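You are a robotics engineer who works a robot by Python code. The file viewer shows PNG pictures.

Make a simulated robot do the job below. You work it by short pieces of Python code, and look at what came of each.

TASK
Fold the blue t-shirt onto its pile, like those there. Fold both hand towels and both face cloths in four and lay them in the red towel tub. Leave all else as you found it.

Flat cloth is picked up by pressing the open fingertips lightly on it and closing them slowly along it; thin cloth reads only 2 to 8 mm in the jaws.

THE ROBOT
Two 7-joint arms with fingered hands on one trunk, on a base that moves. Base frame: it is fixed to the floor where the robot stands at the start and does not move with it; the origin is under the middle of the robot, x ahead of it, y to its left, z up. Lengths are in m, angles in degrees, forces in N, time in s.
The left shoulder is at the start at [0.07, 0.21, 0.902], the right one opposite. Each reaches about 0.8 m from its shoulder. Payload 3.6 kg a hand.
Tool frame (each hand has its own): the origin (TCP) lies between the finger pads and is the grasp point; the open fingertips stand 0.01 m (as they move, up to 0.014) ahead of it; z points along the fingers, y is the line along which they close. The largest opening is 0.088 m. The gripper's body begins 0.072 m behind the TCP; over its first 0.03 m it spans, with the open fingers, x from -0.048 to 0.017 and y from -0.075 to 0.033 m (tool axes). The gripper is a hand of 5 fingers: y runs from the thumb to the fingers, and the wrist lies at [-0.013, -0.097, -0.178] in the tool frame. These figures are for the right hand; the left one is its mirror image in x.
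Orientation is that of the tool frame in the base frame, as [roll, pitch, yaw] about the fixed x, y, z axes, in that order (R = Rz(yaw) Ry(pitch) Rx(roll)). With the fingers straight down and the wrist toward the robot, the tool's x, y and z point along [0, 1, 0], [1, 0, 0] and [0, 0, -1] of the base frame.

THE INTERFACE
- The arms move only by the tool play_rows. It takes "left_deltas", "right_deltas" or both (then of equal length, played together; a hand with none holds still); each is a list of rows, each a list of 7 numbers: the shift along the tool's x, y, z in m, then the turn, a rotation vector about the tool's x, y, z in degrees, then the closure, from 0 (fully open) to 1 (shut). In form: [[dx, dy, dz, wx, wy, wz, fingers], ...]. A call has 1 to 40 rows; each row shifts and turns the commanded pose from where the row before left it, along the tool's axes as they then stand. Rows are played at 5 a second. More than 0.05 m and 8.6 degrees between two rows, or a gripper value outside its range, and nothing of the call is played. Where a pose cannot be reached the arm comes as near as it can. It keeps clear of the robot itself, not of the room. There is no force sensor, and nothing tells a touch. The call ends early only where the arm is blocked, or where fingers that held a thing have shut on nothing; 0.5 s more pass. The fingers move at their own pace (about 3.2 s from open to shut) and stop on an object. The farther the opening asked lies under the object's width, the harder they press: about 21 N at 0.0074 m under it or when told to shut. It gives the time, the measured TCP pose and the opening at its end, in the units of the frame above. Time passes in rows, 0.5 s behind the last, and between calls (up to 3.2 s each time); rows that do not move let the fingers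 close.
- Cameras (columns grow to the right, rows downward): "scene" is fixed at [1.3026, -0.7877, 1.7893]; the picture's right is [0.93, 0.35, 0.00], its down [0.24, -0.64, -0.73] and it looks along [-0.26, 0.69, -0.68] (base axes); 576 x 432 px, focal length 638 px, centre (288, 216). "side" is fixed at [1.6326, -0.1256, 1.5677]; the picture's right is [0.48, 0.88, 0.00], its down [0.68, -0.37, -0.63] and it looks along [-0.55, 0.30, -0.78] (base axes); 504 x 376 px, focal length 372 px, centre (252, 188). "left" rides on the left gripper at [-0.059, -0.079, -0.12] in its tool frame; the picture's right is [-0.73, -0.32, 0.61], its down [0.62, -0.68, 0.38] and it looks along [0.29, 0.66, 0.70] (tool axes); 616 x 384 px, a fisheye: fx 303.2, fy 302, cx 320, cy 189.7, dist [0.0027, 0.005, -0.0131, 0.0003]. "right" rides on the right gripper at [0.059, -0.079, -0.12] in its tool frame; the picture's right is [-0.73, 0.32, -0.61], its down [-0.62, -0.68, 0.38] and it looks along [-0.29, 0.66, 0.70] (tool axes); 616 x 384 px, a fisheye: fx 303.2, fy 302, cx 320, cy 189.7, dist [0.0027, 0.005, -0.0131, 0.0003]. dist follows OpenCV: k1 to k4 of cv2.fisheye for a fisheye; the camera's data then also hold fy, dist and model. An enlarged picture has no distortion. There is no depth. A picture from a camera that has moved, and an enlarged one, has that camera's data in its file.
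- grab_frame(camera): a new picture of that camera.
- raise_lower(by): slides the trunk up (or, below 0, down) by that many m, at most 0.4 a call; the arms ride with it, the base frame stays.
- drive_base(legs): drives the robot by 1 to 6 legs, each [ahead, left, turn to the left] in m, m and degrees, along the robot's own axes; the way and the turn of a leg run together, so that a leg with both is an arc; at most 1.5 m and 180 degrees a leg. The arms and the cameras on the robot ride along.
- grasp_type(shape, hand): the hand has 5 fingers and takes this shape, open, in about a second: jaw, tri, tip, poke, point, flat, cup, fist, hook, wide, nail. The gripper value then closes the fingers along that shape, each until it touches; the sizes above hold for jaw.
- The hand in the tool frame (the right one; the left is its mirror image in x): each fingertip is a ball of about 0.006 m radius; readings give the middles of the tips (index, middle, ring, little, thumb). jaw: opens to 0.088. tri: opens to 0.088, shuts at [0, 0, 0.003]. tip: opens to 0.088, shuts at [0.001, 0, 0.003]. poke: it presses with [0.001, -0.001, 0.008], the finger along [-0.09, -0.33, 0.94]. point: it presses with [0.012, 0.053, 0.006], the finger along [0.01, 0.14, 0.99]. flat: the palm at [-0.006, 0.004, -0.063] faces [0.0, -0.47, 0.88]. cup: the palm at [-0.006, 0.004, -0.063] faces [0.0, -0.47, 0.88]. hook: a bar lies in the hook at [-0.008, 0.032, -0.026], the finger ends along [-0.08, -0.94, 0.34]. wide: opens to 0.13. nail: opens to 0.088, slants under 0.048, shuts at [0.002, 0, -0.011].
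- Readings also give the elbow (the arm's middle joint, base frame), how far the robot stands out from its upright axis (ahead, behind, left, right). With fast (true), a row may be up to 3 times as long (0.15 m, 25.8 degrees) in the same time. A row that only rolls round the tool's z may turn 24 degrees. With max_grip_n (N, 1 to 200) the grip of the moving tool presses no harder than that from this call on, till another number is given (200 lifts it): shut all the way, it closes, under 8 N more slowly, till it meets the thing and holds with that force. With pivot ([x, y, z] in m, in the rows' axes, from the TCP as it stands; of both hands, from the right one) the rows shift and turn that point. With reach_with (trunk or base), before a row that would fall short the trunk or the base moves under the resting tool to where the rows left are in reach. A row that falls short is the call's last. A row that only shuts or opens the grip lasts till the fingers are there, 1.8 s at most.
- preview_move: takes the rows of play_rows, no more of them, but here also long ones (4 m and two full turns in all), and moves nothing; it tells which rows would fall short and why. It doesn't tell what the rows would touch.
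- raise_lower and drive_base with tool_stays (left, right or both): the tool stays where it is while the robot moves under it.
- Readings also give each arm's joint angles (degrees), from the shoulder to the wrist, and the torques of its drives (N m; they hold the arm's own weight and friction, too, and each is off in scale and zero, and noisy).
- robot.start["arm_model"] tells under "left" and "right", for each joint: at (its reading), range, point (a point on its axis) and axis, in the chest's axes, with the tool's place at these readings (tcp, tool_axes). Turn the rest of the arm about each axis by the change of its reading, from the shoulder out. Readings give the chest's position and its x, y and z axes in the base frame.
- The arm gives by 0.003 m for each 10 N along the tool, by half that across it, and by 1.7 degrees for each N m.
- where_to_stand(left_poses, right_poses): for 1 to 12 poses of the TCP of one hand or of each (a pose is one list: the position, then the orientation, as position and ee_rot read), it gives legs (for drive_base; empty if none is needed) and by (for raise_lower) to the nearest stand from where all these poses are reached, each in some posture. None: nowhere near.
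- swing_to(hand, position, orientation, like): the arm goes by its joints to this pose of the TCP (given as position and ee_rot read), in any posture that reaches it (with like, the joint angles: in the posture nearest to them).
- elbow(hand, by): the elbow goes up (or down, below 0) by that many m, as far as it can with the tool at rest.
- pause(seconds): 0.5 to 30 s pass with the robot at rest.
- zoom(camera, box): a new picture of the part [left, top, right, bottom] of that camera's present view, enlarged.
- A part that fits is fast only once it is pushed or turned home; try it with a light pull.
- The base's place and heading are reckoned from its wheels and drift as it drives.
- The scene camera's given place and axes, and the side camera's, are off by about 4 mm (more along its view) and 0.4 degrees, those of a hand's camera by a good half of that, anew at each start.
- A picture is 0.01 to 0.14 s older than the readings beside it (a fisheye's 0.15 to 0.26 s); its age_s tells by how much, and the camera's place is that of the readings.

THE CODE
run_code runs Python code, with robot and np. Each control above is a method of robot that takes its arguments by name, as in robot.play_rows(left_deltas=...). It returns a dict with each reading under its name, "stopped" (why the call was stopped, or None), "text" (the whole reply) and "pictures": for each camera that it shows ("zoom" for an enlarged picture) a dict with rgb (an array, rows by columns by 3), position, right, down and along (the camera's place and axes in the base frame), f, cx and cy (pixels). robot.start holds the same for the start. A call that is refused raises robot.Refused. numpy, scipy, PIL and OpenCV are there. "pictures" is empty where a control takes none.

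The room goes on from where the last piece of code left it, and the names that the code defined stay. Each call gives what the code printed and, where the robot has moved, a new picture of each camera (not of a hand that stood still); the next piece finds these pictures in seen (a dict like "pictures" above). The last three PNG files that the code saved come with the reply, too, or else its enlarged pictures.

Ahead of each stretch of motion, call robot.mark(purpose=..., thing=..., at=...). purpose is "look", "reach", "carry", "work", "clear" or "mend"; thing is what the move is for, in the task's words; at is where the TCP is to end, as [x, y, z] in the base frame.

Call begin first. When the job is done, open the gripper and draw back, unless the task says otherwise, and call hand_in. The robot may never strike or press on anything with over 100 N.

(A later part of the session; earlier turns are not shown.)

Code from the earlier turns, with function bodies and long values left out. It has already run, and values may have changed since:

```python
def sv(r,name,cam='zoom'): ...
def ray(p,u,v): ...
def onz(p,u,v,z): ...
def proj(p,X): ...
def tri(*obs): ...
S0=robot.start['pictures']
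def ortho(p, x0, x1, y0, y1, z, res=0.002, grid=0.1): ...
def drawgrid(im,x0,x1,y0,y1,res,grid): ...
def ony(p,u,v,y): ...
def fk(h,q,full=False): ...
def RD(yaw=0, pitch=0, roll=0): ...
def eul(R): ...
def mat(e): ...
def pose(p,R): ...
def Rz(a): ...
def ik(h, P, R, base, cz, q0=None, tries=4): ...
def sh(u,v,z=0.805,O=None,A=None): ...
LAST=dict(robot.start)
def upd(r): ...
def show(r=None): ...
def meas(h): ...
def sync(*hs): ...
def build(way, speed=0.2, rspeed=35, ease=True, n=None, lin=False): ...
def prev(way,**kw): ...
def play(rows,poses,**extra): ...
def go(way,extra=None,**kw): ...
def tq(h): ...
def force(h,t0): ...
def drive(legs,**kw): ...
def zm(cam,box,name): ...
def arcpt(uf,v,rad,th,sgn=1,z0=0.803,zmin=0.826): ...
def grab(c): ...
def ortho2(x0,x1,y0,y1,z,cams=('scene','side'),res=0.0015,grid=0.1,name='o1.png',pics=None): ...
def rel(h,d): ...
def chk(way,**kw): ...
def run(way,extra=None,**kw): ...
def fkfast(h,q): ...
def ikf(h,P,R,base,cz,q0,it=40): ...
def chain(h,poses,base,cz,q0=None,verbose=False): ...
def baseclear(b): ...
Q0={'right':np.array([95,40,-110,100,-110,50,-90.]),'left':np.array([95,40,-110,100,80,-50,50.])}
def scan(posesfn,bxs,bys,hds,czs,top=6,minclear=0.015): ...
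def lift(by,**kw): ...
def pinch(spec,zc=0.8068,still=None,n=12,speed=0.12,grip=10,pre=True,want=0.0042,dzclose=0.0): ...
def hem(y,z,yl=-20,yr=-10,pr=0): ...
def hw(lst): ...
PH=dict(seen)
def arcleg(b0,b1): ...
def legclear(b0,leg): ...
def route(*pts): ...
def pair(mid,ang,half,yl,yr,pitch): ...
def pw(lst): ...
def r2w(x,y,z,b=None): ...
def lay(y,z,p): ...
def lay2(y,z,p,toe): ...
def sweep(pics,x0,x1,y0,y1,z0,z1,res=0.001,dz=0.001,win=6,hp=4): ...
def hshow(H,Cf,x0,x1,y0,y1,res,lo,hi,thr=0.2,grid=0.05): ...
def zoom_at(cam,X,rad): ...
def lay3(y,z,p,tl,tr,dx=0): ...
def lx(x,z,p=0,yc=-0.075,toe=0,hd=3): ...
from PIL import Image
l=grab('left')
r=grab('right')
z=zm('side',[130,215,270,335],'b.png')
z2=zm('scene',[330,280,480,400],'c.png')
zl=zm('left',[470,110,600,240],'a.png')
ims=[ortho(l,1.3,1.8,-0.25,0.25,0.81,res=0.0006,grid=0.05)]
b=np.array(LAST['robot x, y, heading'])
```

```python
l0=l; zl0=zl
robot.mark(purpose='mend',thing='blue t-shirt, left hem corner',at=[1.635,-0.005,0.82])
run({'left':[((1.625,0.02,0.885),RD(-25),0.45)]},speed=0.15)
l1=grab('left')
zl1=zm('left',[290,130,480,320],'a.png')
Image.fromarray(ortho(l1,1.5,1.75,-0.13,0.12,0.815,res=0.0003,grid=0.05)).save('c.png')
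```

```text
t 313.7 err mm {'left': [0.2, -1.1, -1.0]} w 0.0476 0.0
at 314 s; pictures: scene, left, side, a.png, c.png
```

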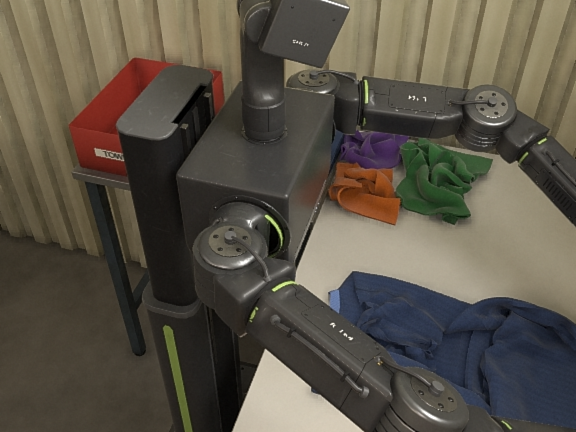

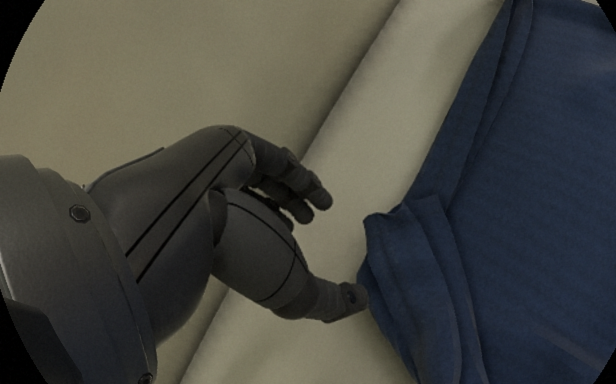

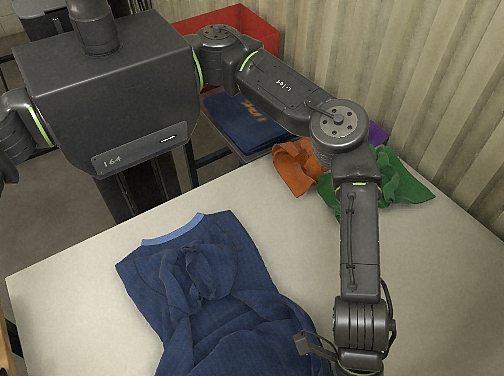

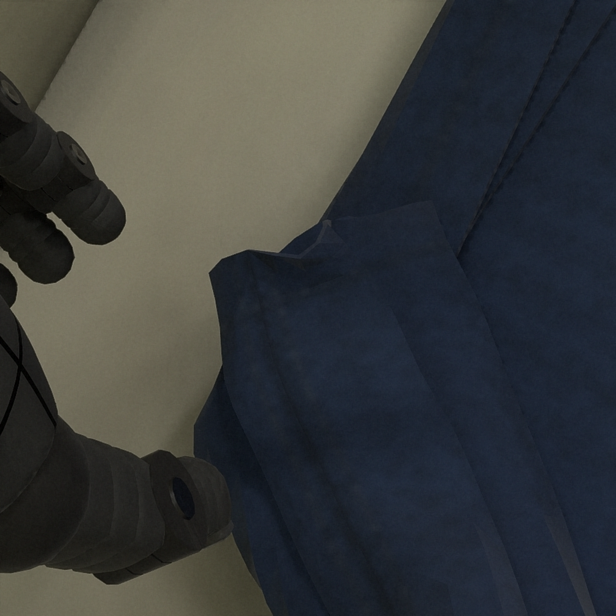

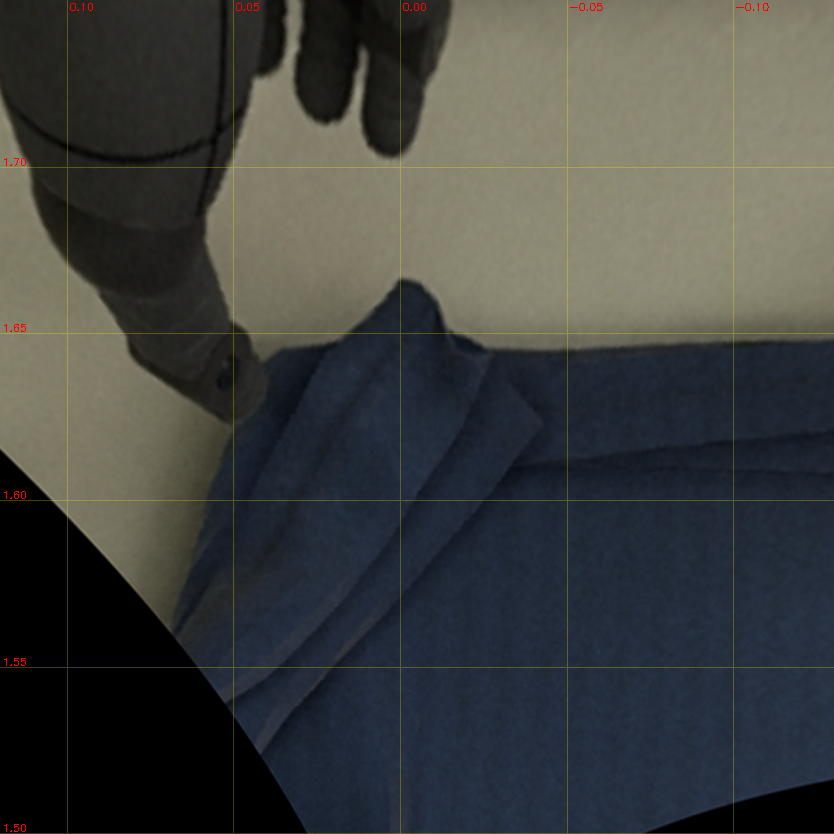

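```python
for nm,a,b in [('seam end',(160,250),(247,251)),('left tip',(108,262),(209,273)),('right tip',(228,246),(327,220)),('lower corner',(316,255),(433,202)),('notch',(202,261),(298,258)),('body corner',(38,383),(194,425))]:
    print(nm,tri((zl0,*a),(zl1,*b)))
print(LAST['left_fingertips'],LAST['right_fingertips'])
```

```text
seam end (array([ 1.6375, -0.0088,  0.8471]), [0.0002, 0.0002])
left tip (array([1.6489, 0.0001, 0.8387]), [0.0006, 0.0006])
right tip (array([ 1.6318, -0.0248,  0.8346]), [0.0002, 0.0002])
lower corner (array([ 1.6207, -0.0421,  0.8179]), [0.0002, 0.0002])
notch (array([ 1.6278, -0.0134,  0.8445]), [0.0004, 0.0004])
body corner (array([1.6425, 0.037 , 0.8138]), [0.0038, 0.0038])
[[-0.0052, 0.0291, 0.0036], [0.0092, 0.0302, 0.0032], [0.023, 0.03, 0.0012], [0.0356, 0.0332, -0.0097], [0.0007, -0.0301, 0.0028]] [[0.0074, 0.0008, 0.003], [-0.0098, -0.002, 0.0035], [-0.0216, -0.0034, -0.0545], [-0.0313, -0.0034, -0.0586], [-0.0001, -0.0043, 0.0027]]
at 314 s; pictures: none, as the robot has not moved
```

```python
robot.mark(purpose='mend',thing='blue t-shirt, left hem corner',at=[1.628,-0.003,0.83])
run({'left':[((1.634,-0.004,0.868),RD(-25),0.45),((1.634,-0.005,0.829),None,None)]},speed=0.1)
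l2=grab('left')
run({'left':[((1.626,-0.001,0.829),None,1.0)]},n=9,ease=False,extra={'max_grip_n':12})
print(LAST['left_fingertips'])
zl2=zm('left',[270,150,430,310],'a.png')
Image.fromarray(l2['rgb']).save('b.png')
```

```text
t 316.2 err mm {'left': [0.4, -0.6, -0.7]} w 0.0491 0.0
t 318.5 err mm {'left': [-0.1, -1.1, -0.7]} w 0.0066 0.0
[[-0.0043, 0.007, 0.0033], [0.0084, 0.0082, 0.0019], [0.0237, 0.0037, 0.0005], [0.0356, 0.0052, -0.0099], [0.0001, -0.0064, 0.0009]]
at 318 s; pictures: scene, left, side, a.png, b.png
```

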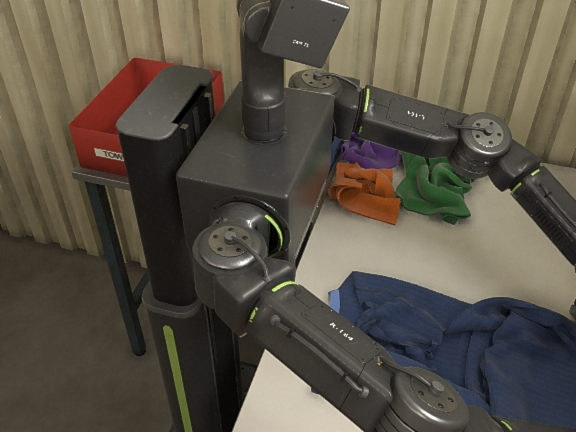

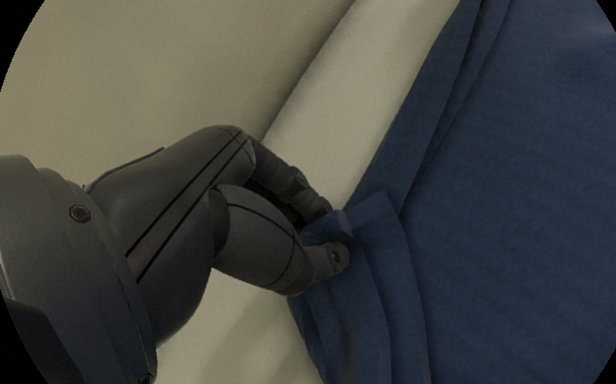

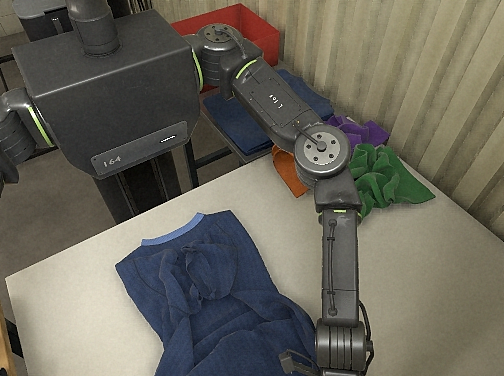

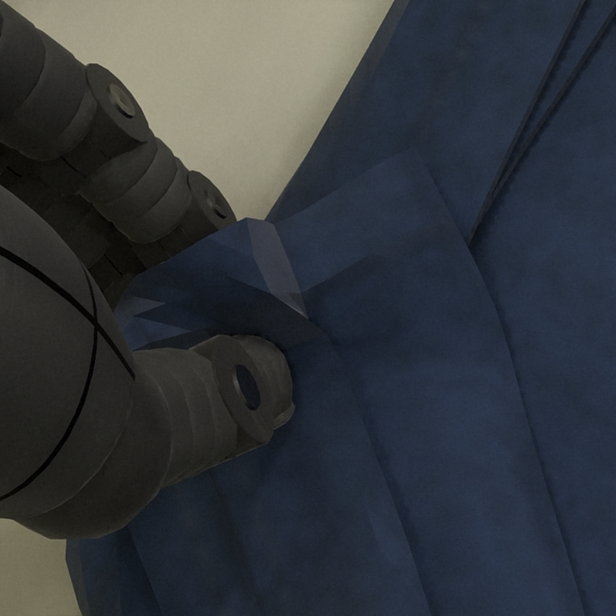

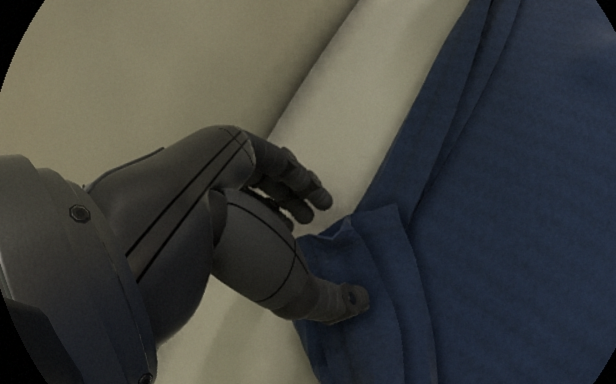

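```python
robot.mark(purpose='mend',thing='blue t-shirt, left hem corner',at=[1.58,0.09,0.92])
run({'left':[((1.615,0.02,0.875),RD(-20),None),((1.58,0.09,0.92),RD(-10),None)]},speed=0.12)
l=grab('left'); r=grab('right')
Image.fromarray(np.vstack([np.array(Image.fromarray(l['rgb']).resize((1232,768))),np.array(Image.fromarray(r['rgb']).resize((1232,768)))])).save('a.png')
```

```text
t 320.7 err mm {'left': [-0.7, -0.4, -0.5]} w 0.0047 0.0
at 321 s; pictures: scene, left, side, a.png
```

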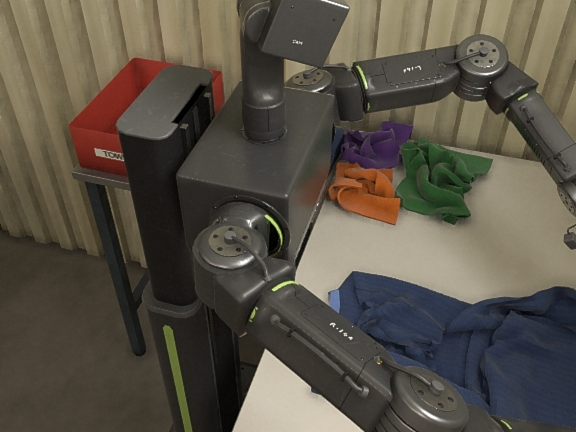

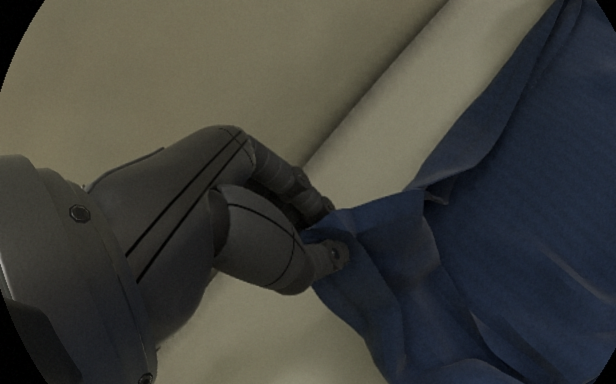

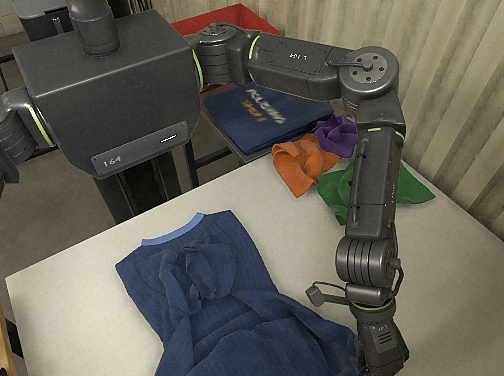

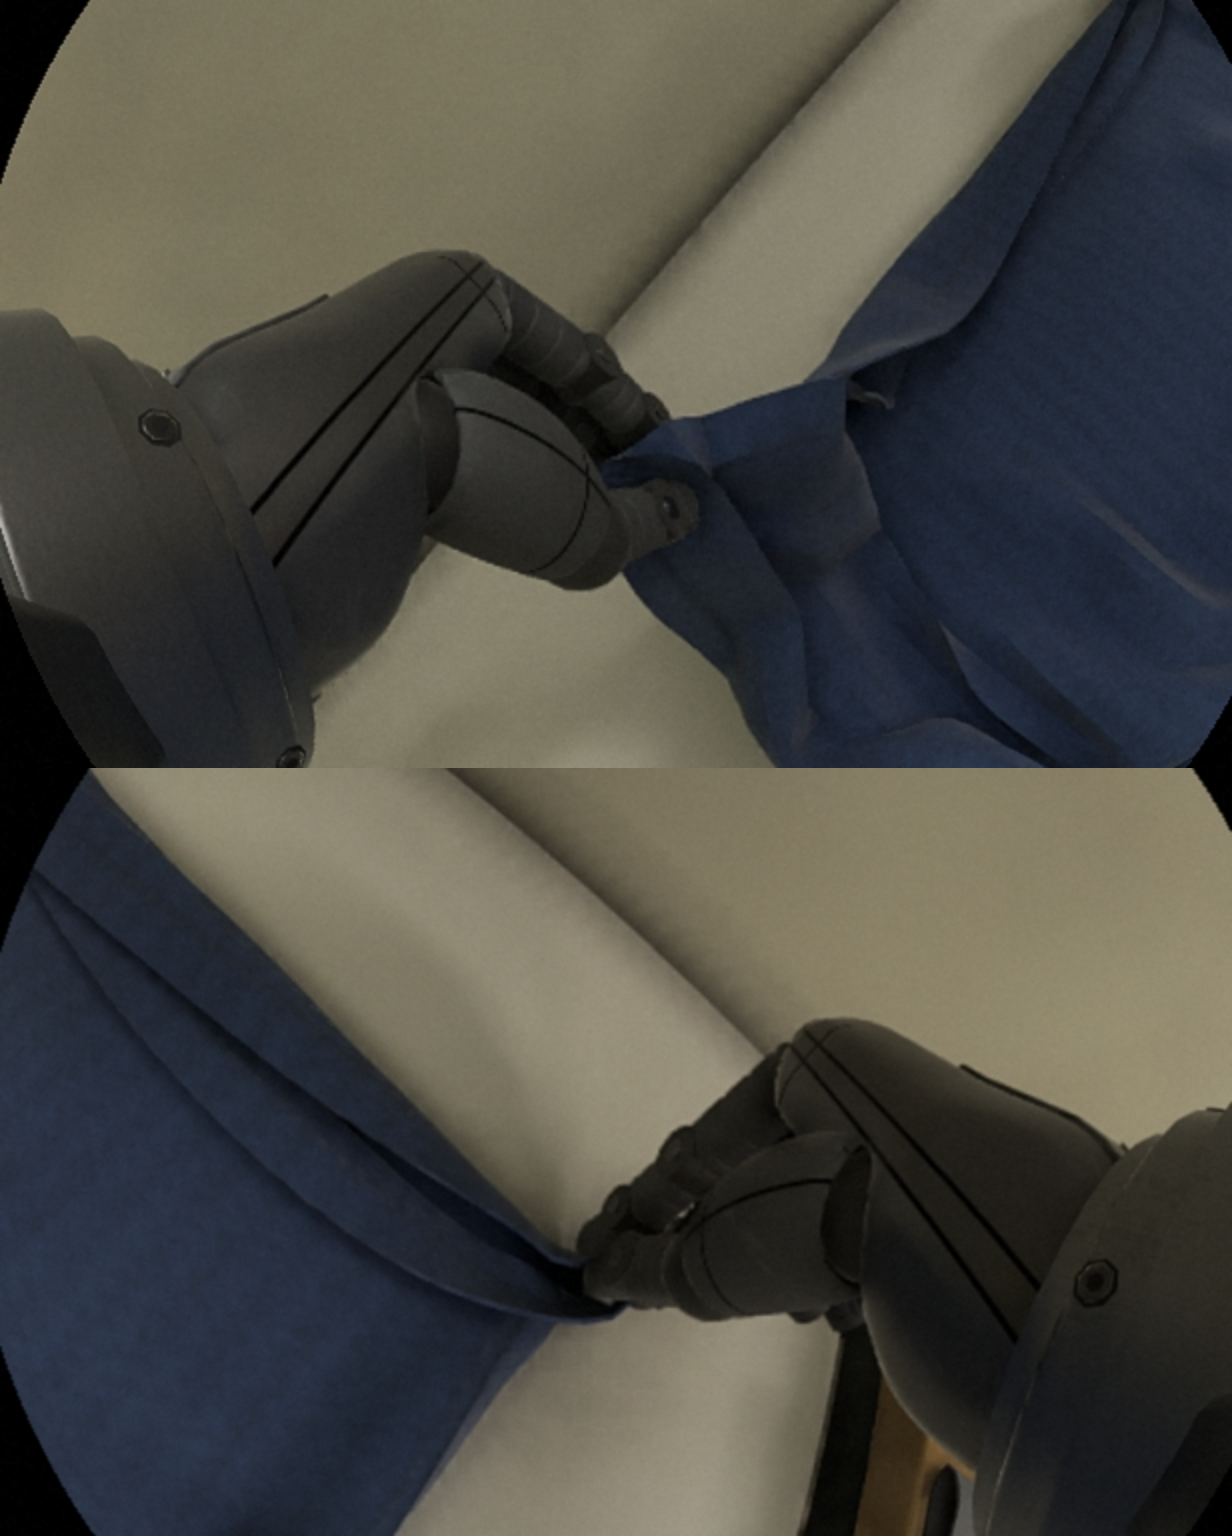

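```python
for nm,a,b in [('kink A',(195,107),(158,178)),('kink B',(243,108),(191,141)),('kink C',(258,116),(197,143)),('bottom',(290,258),(388,240))]:
    print(nm,tri((z,*a),(z2,*b)))
robot.mark(purpose='clear',thing='blue t-shirt, right hem corner',at=[1.64,-0.3,0.9])
run({'right':[((1.653,-0.291,0.826),None,0.72)]},n=5,ease=False)
run({'right':[((1.655,-0.30,0.86),None,0.65),((1.60,-0.27,0.93),RD(-5),0.55),((1.42,-0.16,0.96),RD(-20),0.5)],
     'left':[((1.575,0.11,0.92),None,None),((1.55,0.15,0.92),RD(-3),None),((1.50,0.17,0.92),RD(5),None)]},speed=0.18)
```

```text
kink A (array([ 1.1872, -0.0606,  0.8348]), [0.0014, 0.0014])
kink B (array([ 1.1981, -0.0285,  0.8282]), [0.004, 0.004])
kink C (array([ 1.2008, -0.0193,  0.8152]), [0.0051, 0.0051])
bottom (array([ 1.3088, -0.0438,  0.8132]), [0.006, 0.006])
t 323.4 err mm {'right': [0.6, -0.2, -0.9]} w 0.0047 0.0222
t 327.0 err mm {'right': [-0.1, 0.4, -1.1], 'left': [-0.0, -0.4, -0.8]} w 0.0047 0.0425
at 327 s; pictures: scene, right, left, side
```

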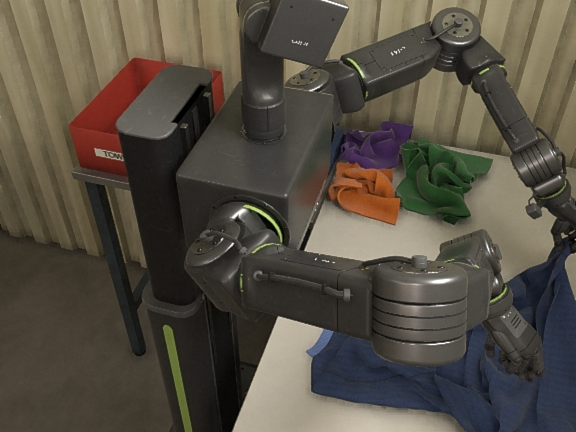

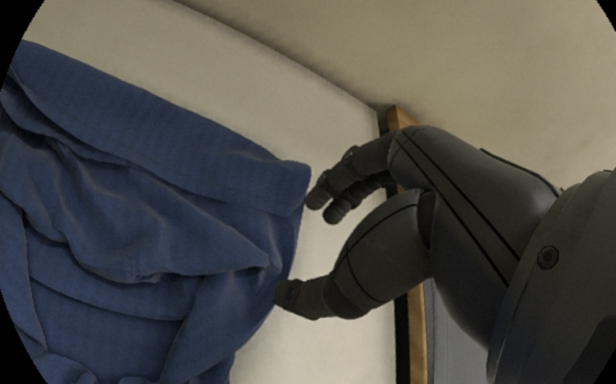

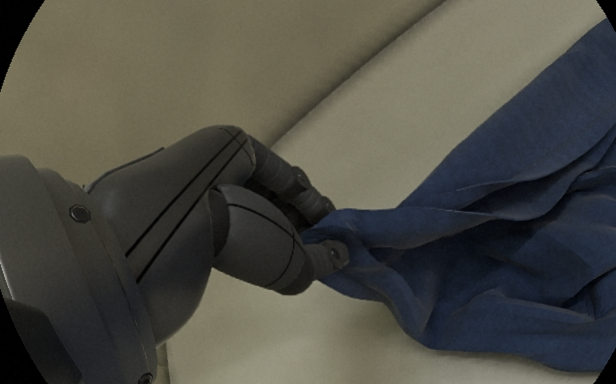

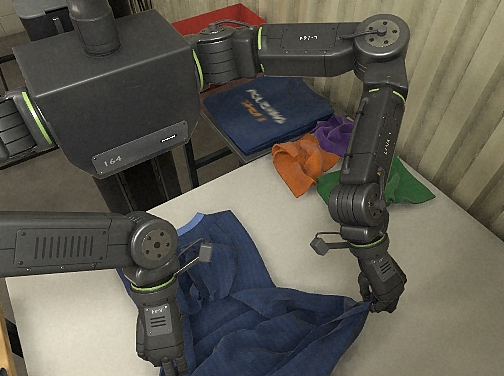

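```python
robot.mark(purpose='reach',thing='blue t-shirt, left cuff',at=[1.19,-0.05,0.83])
drive([[-0.12,0,0]],tool_stays='left')
ra=grab('right'); print(meas('right')[0])
run({'right':[((1.205,-0.085,0.905),RD(-35),0.5)]},speed=0.15)
rb=grab('right')
zr=zm('right',[110,130,350,370],'a.png')
Image.fromarray(ortho(rb,1.1,1.38,-0.17,0.11,0.82,res=0.00035,grid=0.05)).save('c.png')
```

```text
drive -> [0.8154, -0.0841, 3.0] t 329.9 stopped None w 0.0047 0.0425
[ 1.3004 -0.1662  0.959 ]
t 333.0 err mm {'right': [-0.3, -0.2, -0.2]} w 0.0047 0.0425
at 333 s; pictures: scene, right, side, a.png, c.png
```

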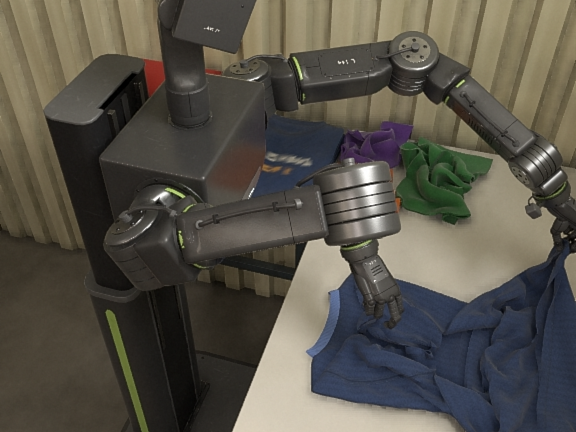

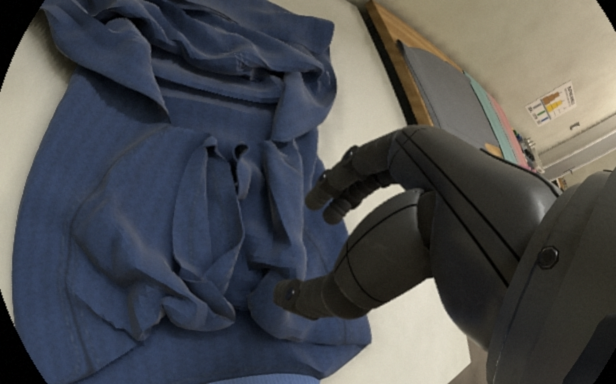

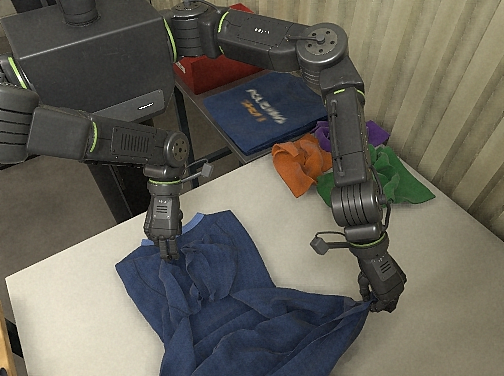

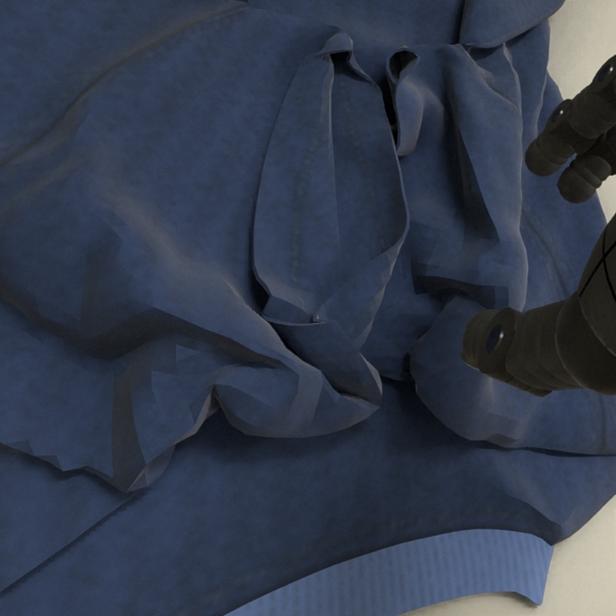

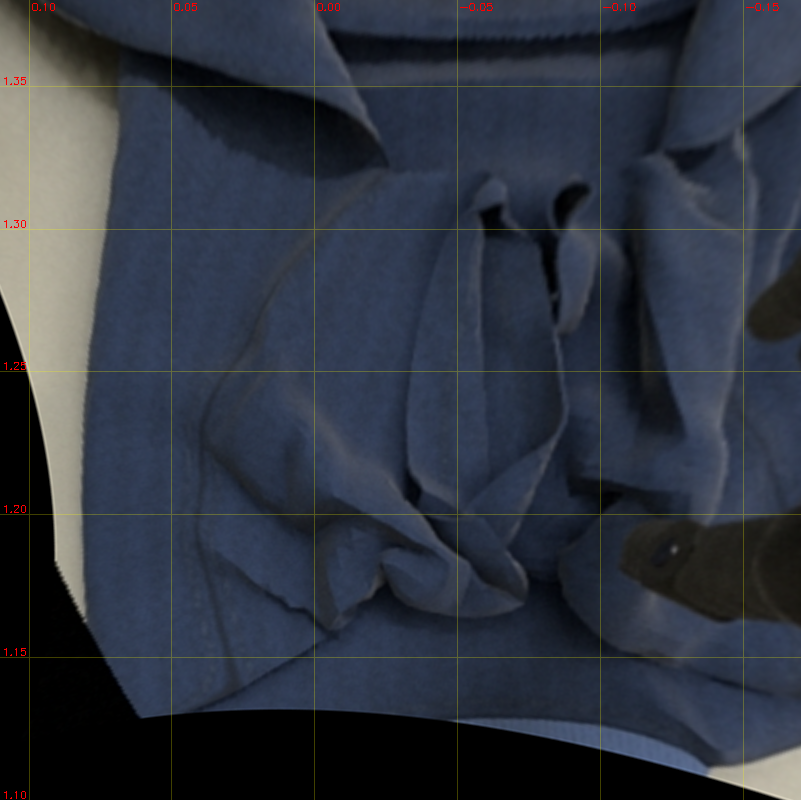

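```python
for nm,a,b in [('loop tip',(193,107),(381,395)),('cross',(214,113),(318,322)),('kink',(257,115),(262,312)),('edge',(209,160),(408,225)),('bottom',(291,240),(333,55)),('pleat',(262,62),(128,490))]:
    print(nm,tri((z,*a),(zr,*b)))
zr2=zm('right',[160,230,280,350],'a.png')
zs=zm('scene',[345,290,435,365],'b.png')
```

```text
loop tip (array([ 1.1767, -0.0665,  0.8249]), [0.0066, 0.0066])
cross (array([ 1.1972, -0.0505,  0.8301]), [0.0005, 0.0005])
kink (array([ 1.2056, -0.0291,  0.8225]), [0.0065, 0.0065])
edge (array([ 1.2306, -0.0735,  0.8386]), [0.0058, 0.0058])
bottom (array([ 1.305 , -0.0496,  0.8248]), [0.008, 0.008])
pleat (array([ 1.1609, -0.003 ,  0.811 ]), [0.0033, 0.0033])
at 333 s; pictures: a.png, b.png
```

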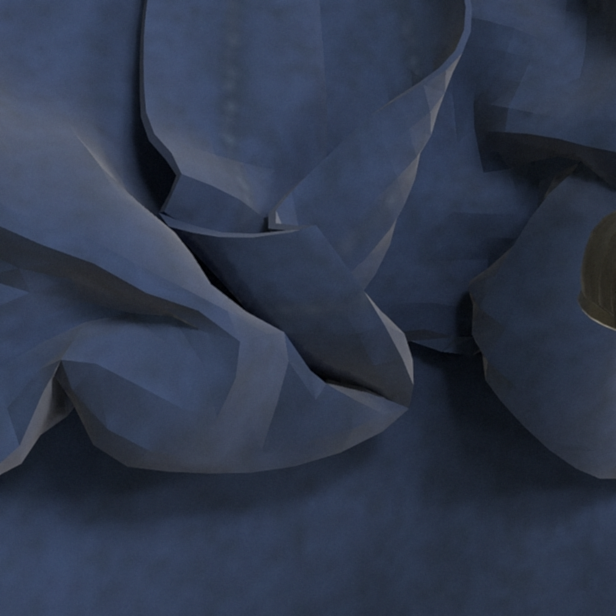

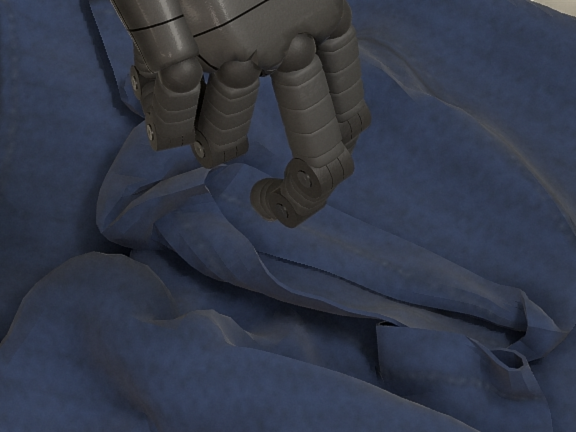

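```python
robot.mark(purpose='reach',thing='blue t-shirt, left cuff',at=[1.196,-0.052,0.823])
run({'right':[((1.2,-0.054,0.865),RD(-20),0.64),((1.2,-0.054,0.823),None,None)]},speed=0.1)
rb=grab('right'); Image.fromarray(rb['rgb']).resize((1232,768)).save('b.png')
run({'right':[((1.193,-0.0515,0.823),None,1.0)]},n=7,ease=False,extra={'max_grip_n':12})
print(LAST['right_fingertips'])
zr2=zm('right',[200,160,360,320],'a.png')
```

```text
t 334.9 err mm {'right': [-0.1, -0.3, 0.2]} w 0.0047 0.0328
t 336.8 err mm {'right': [0.0, -0.3, 0.2]} w 0.0047 0.0074
[[0.0067, 0.006, 0.0019], [-0.0088, 0.0048, 0.001], [-0.0212, -0.0037, -0.0553], [-0.0314, -0.005, -0.0586], [0.001, -0.0003, -0.0011]]
at 337 s; pictures: scene, right, side, b.png, a.png
```

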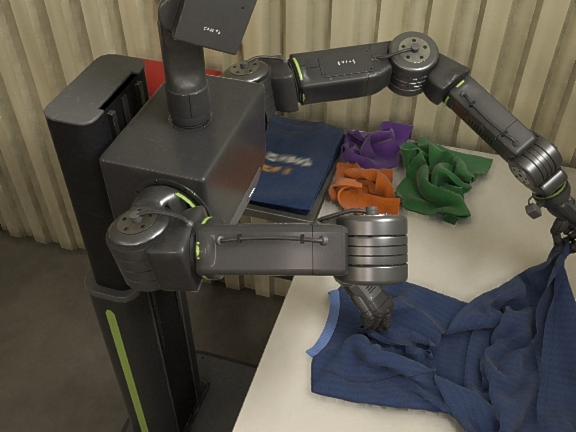

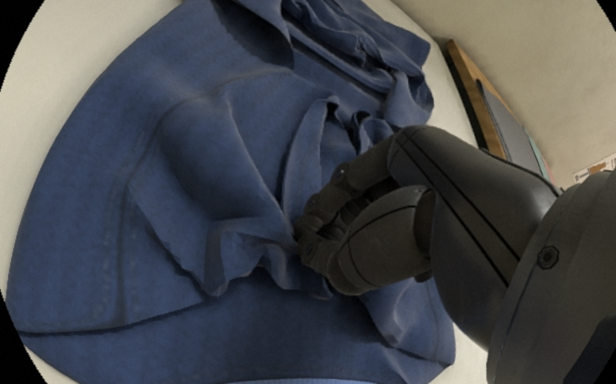

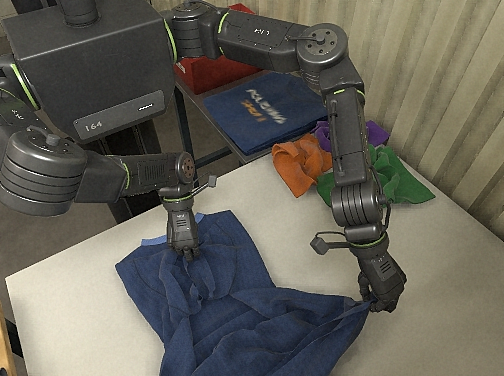

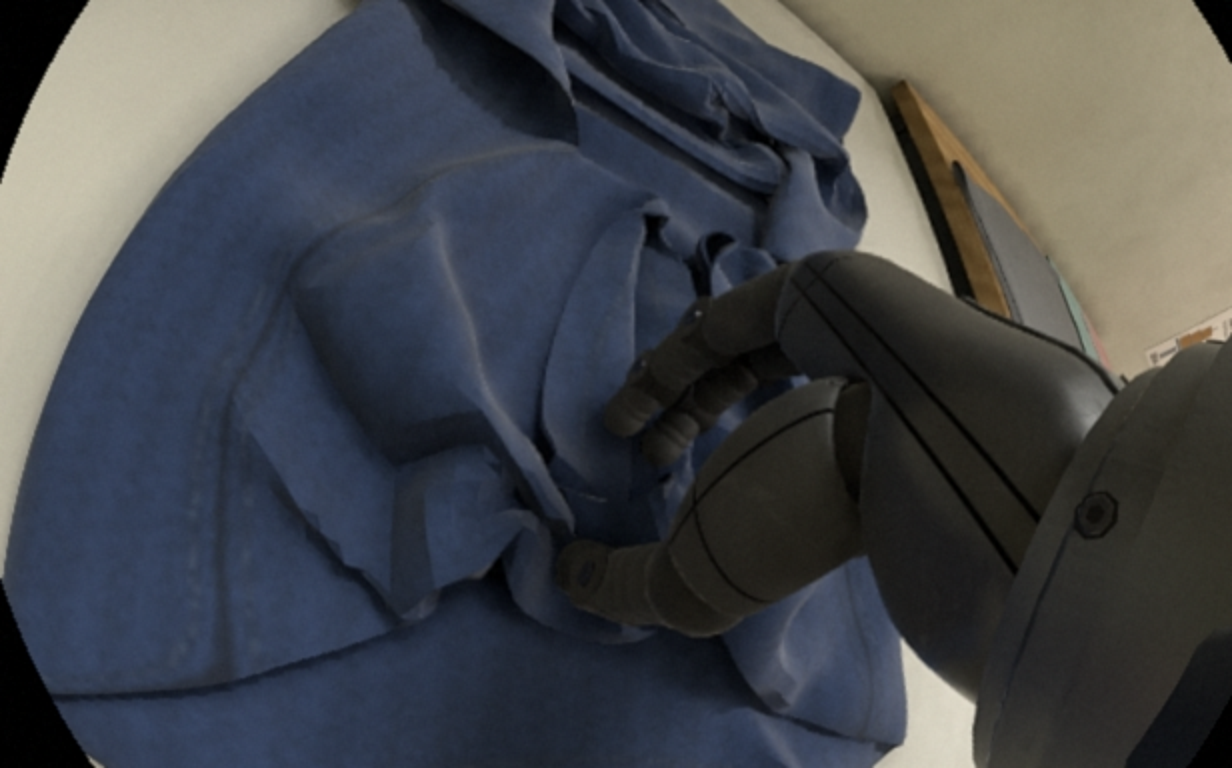

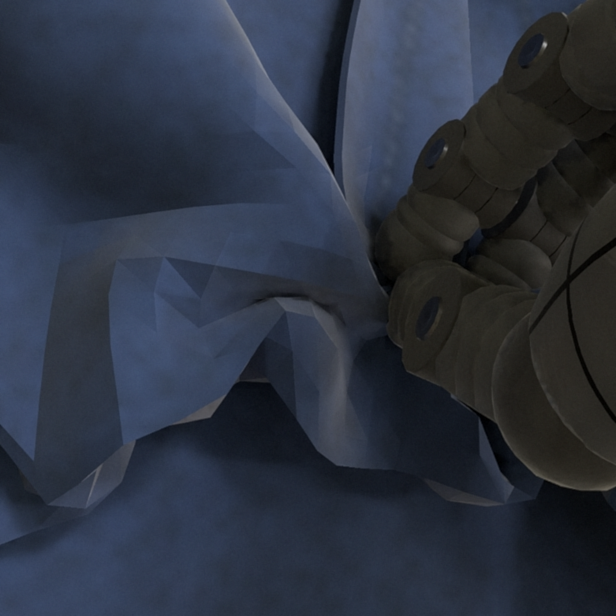

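```python
robot.mark(purpose='work',thing='blue t-shirt',at=[1.21,-0.06,0.89])
run({'right':[((1.205,-0.055,0.885),RD(-15),None)]},speed=0.1)
print(LAST['right_fingertips'])
zr2=zm('right',[200,160,360,320],'a.png')
```

```text
t 338.7 err mm {'right': [-0.3, -0.3, 0.3]} w 0.0047 0.0016
[[0.0065, 0.0039, 0.0022], [-0.0091, 0.0035, 0.0031], [-0.0212, -0.0037, -0.0553], [-0.0314, -0.005, -0.0586], [0.0008, -0.0009, 0.0002]]
at 339 s; pictures: scene, right, side, a.png
```

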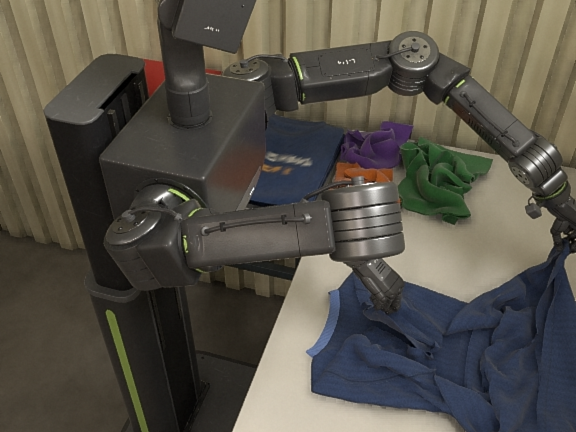

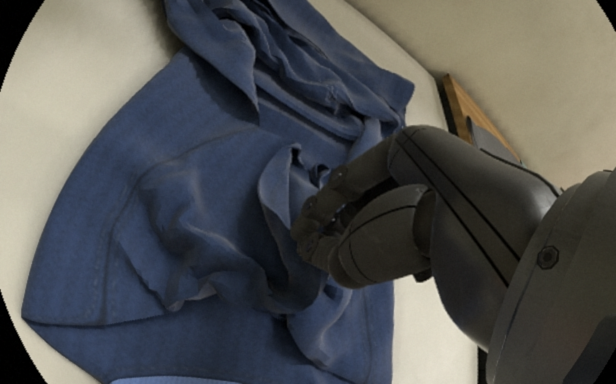

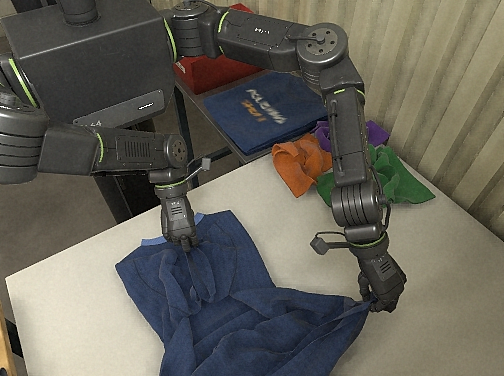

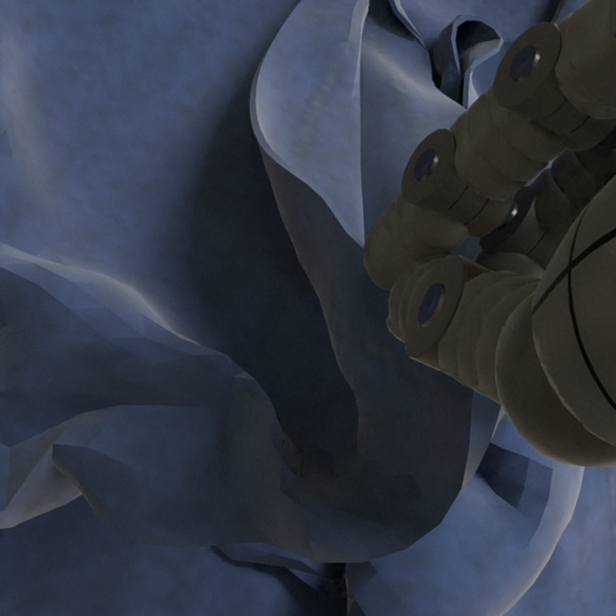

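```python
for cz in [1.3,1.38,1.45]:
  for pit in [20,35,50,65]:
    b=np.array([0.93,-0.078,3])
    print(cz,pit,round(ikf('right',np.array([1.67,-0.30,1.57]),RD(0,pit),b,cz,Q0['right'])[2]),round(ikf('left',np.array([1.70,0.215,1.44]),RD(20,pit),b,cz,Q0['left'])[2]),
      '| mid',round(ikf('right',np.array([1.42,-0.28,1.33]),RD(0,pit*0.5),b,cz,Q0['right'])[2]),round(ikf('left',np.array([1.46,0.24,1.20]),RD(30,pit*0.5),b,cz,Q0['left'])[2]))
for bx in [0.68,0.72,0.76]:
  for cz in [1.15,1.22,1.3]:
    b=np.array([bx,-0.088,3])
    print(bx,cz,'mid',round(ikf('right',np.array([1.42,-0.28,1.33]),RD(0,30),b,cz,Q0['right'])[2]),round(ikf('left',np.array([1.46,0.24,1.20]),RD(30,30),b,cz,Q0['left'])[2]),
     'near',round(ikf('right',np.array([1.10,-0.25,1.04]),RD(0,0),b,cz,Q0['right'])[2]),round(ikf('left',np.array([1.15,0.27,0.91]),RD(45,0),b,cz,Q0['left'])[2]),
     'end',round(ikf('right',np.array([1.38,-0.27,0.82]),RD(0,0),b,cz,Q0['right'])[2]),round(ikf('left',np.array([1.30,0.255,0.82]),RD(50,0),b,cz,Q0['left'])[2]))
print(robot.start['text'][:1500] if 'text' in robot.start else robot.start.keys())
```

```text
1.3 20 -33 -14 | mid 9 8
1.3 35 2 19 | mid 9 6
1.3 50 34 31 | mid 9 3
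1.3 65 15 30 | mid 5 -5
1.38 20 -8 4 | mid 11 9
1.38 35 27 30 | mid 8 6
1.38 50 32 29 | mid 3 1
1.38 65 -4 26 | mid -4 -15
1.45 20 19 23 | mid 9 11
1.45 35 35 30 | mid 5 6
1.45 50 18 28 | mid 1 1
1.45 65 -39 25 | mid -8 -16
0.68 1.15 mid 26 16 near 3 5 end 39 18
0.68 1.22 mid 31 27 near 1 9 end 30 22
0.68 1.3 mid 34 29 near 3 13 end -8 23
0.72 1.15 mid 26 21 near -22 1 end 37 15
0.72 1.22 mid 28 22 near -34 5 end 33 19
0.72 1.3 mid 30 22 near -19 10 end 29 26
0.76 1.15 mid 23 18 near -55 -10 end 31 13
0.76 1.22 mid 24 17 near -73 2 end 24 16
0.76 1.3 mid 26 17 near -55 7 end 18 22
t: 0.0
left_position: [0.5048, 0.2116, 0.9149]
left_ee_rot: [180.0, 0.1, 90.1]
left_width: 0.0877
left_shape: jaw
left_fingertips: [[-0.0044, 0.0484, 0.0014], [0.0095, 0.0494, 0.0027], [0.0228, 0.0504, -0.0006], [0.0364, 0.0481, -0.0164], [0.0001, -0.0505, 0.0012]]
left_joint angles: [145.2, 51.1, -122.2, 111.1, 94.4, -69.4, 56.1]
left_joint torques: [8.61, -5.15, 4.74, -3.12, -0.29, 0.29, -0.03]
left_elbow: [0.204, 0.434, 1.067]
right_position: [0.4734, 0.0173, 0.9117]
right_ee_rot: [-179.9, 0.0, 90.0]
right_width: 0.0877
right_shape: jaw
right_fingertips: [[0.0049, 0.0499, 0.0019], [-0.0082, 0.0499, 0.003], [-0.0231, 0.0503, 0.0001], [-0.0356, 0.0478, -0.0161], [0.0, -0.0499, 0.0014]]
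right_joint angles: [143.1, 14.7, -114.0, 103.3, -78.5, 67.6, -96.9]
right_joint torques: [16.32, 1.58, 2.81, -3.71, -0.32, 0.1, 0.05]
right_elbow: [0.262, -0.262, 1.138]
trunk travel left (down, up): [-0.438, 0.502]
robot x, y, heading: [0.002, 0.0023, -0.2]
stands out: [0.57, 0.27, 0.51, 0.32]
chest position: [0.0023, 0.0008, 0.9024]
chest axes: [[1.0, 0.0, -0.0025], [0.0, 1.0, -0.0009], [0.0025, 0.0009, 1.0]]
at 339 s; pictures: none, as the robot has not moved
```

```python
robot.mark(purpose='work',thing='blue t-shirt',at=[1.67,-0.30,1.59])
run({'right':[((1.25,-0.08,1.02),RD(-10,0),None),((1.38,-0.19,1.16),RD(-5,12),None),((1.50,-0.27,1.26),RD(0,28),None)],
     'left':[((1.51,0.19,0.97),RD(10,5),None),((1.53,0.20,1.06),RD(15,15),None),((1.55,0.21,1.14),RD(20,28),None)]},speed=0.18,extra={'max_grip_n':14})
print(LAST['right_fingertips'])
```

```text
t 343.8 err mm {'right': [-0.6, 0.1, -0.2], 'left': [-0.8, -0.6, 0.5]} w 0.0023 0.0012
[[0.0068, 0.0037, 0.0026], [-0.0083, 0.0026, 0.0017], [-0.0212, -0.0037, -0.0553], [-0.0314, -0.005, -0.0586], [0.001, 0.0009, -0.001]]
at 344 s; pictures: scene, right, left, side
```

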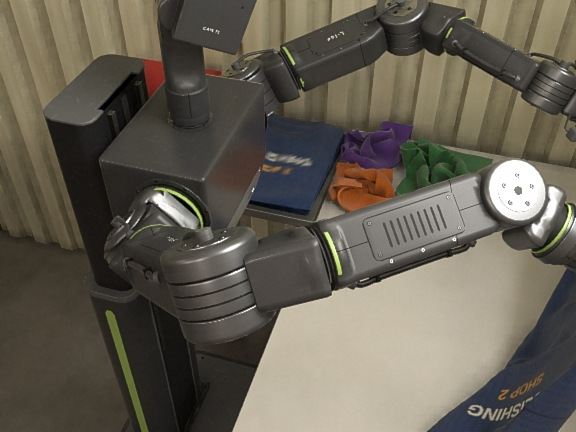

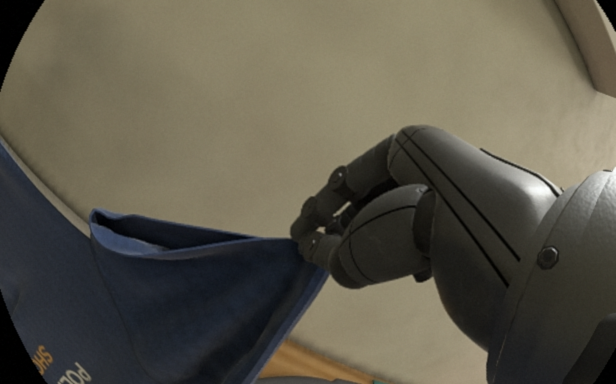

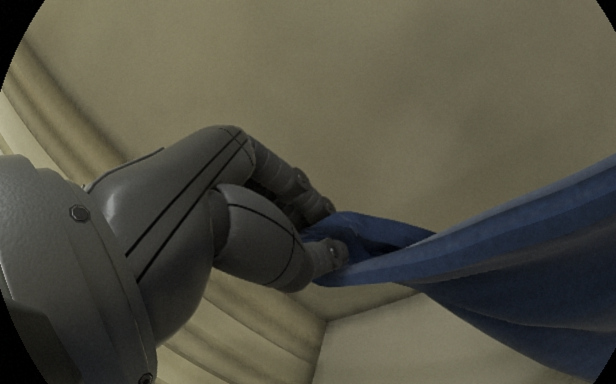

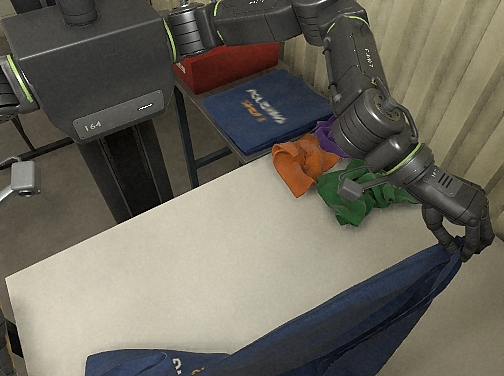

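```python
SC=np.array([1.6326,-0.1256,1.5677]); SN=np.array([1.3026,-0.7877,1.7893])
for nm,p in [('r',seen['right']),('l',seen['left']),('S0r',S0['right']),('S0l',S0['left']),('scene',seen['scene'])]+[('PH',PH if isinstance(PH,dict) and 'rgb' in PH else seen['right'])]:
    print(nm,np.round(proj(p,SC)),np.round(proj(p,SN)))
```

```text
r [ 427. -143.] [720. 237.]
l [ 290. -156.] [116. 983.]
S0r [563. -67.] [694.  90.]
S0l [ 172. -159.] [ 306. -193.]
scene [956.  -3.] [-2002.  -375.]
PH [ 427. -143.] [720. 237.]
at 344 s; pictures: none, as the robot has not moved
```

```python
lift(0.125)
drive([[0.115,0,0]])
print(meas('right')[0],meas('left')[0])
run({'right':[((1.655,-0.295,1.48),RD(0,45),None)],'left':[((1.69,0.215,1.35),RD(20,42),None)]},speed=0.18)
p=grab('right'); print(proj(p,SC), p['position'])
p=grab('left'); print(proj(p,SC))
```

```text
trunk -> [0.8212, -0.0828, 1.2818] t 347.7 stopped None w 0.0023 0.0012
drive -> [0.9291, -0.0766, 2.7] t 349.3 stopped None w 0.0023 0.0012
[ 1.609  -0.2638  1.3872] [1.6596 0.2161 1.2677]
t 351.9 err mm {'right': [3.8, 0.5, -2.4], 'left': [2.6, 0.1, -2.1]} w 0.0023 0.0012
[ 183.6838 -109.1578] [ 1.5168 -0.2351  1.5072]
[359.0119 -37.5935]
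at 352 s; pictures: scene, right, left, side
```

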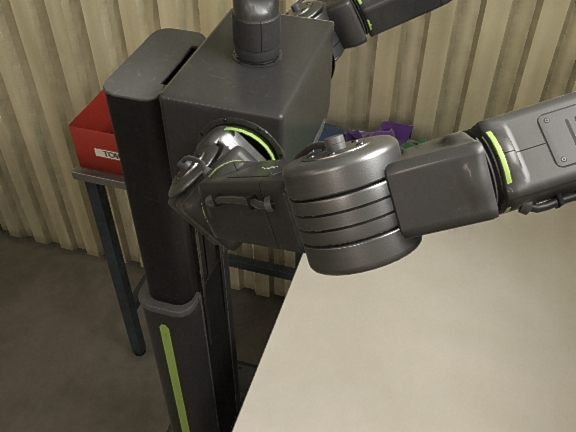

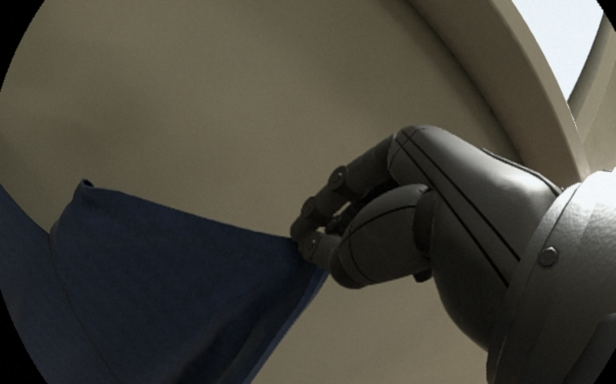

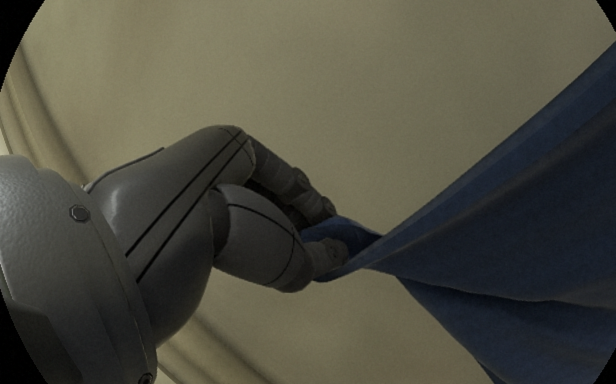

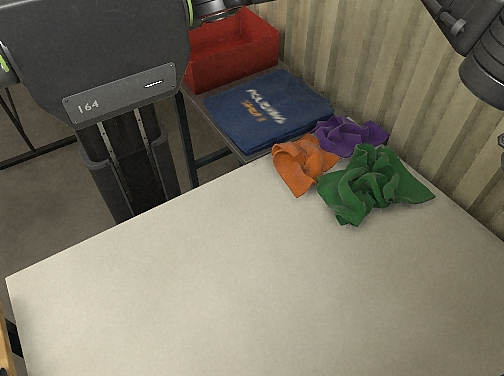

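```python
C0=np.array([1.25,-0.43]); vv=np.array([np.sin(np.radians(5)),np.cos(np.radians(5))]); uu=np.array([vv[1],-vv[0]])
def SP(u,v,z): return np.r_[C0+u*uu+v*vv,z]
def layway(L):
    return {'right':[(SP(u,0.17,zc),RD(0,p),None) for u,zc,p,yl in L],'left':[(SP(u,0.69,zc-0.13),RD(yl,p),None) for u,zc,p,yl in L]}
robot.mark(purpose='work',thing='blue t-shirt',at=SP(0.1,0.17,1.37).tolist())
run(layway([(0.41,1.61,50,20)]),speed=0.15)
run(layway([(0.37,1.56,46,20),(0.23,1.46,30,22),(0.09,1.36,12,25)]),speed=0.15)
```

```text
t 355.7 err mm {'right': [5.7, 0.2, -1.3], 'left': [3.2, 0.5, -2.5]} w 0.0023 0.0012
t 360.4 err mm {'right': [3.2, 0.6, -1.3], 'left': [2.1, 0.8, -0.9]} w 0.0023 0.0012
at 361 s; pictures: scene, right, left, side
```

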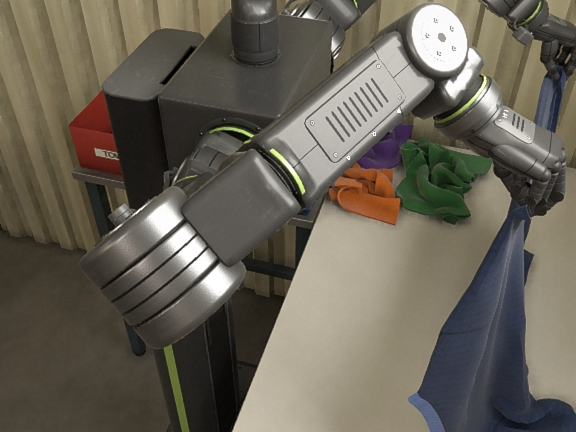

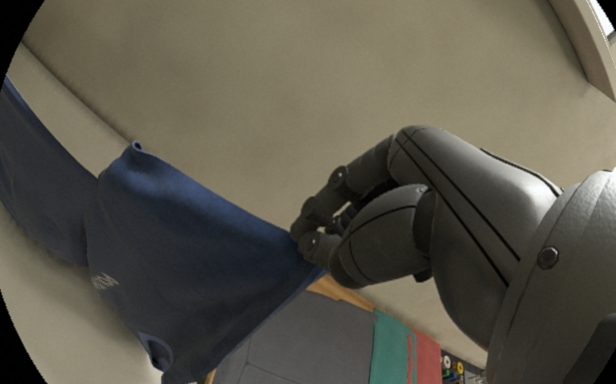

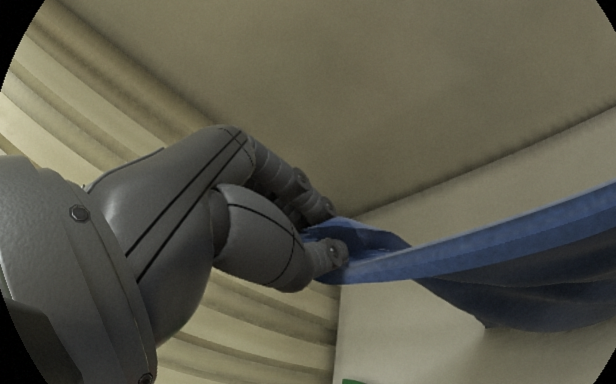

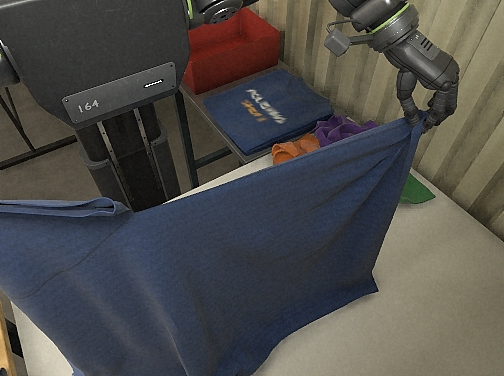

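```python
ortho2(1.1,1.8,-0.55,0.4,0.803,name='c.png')
zm('scene',[390,300,576,432],'a.png'); zm('right',[60,220,280,384],'b.png')
```

```text
at 362 s; pictures: c.png, a.png, b.png
```

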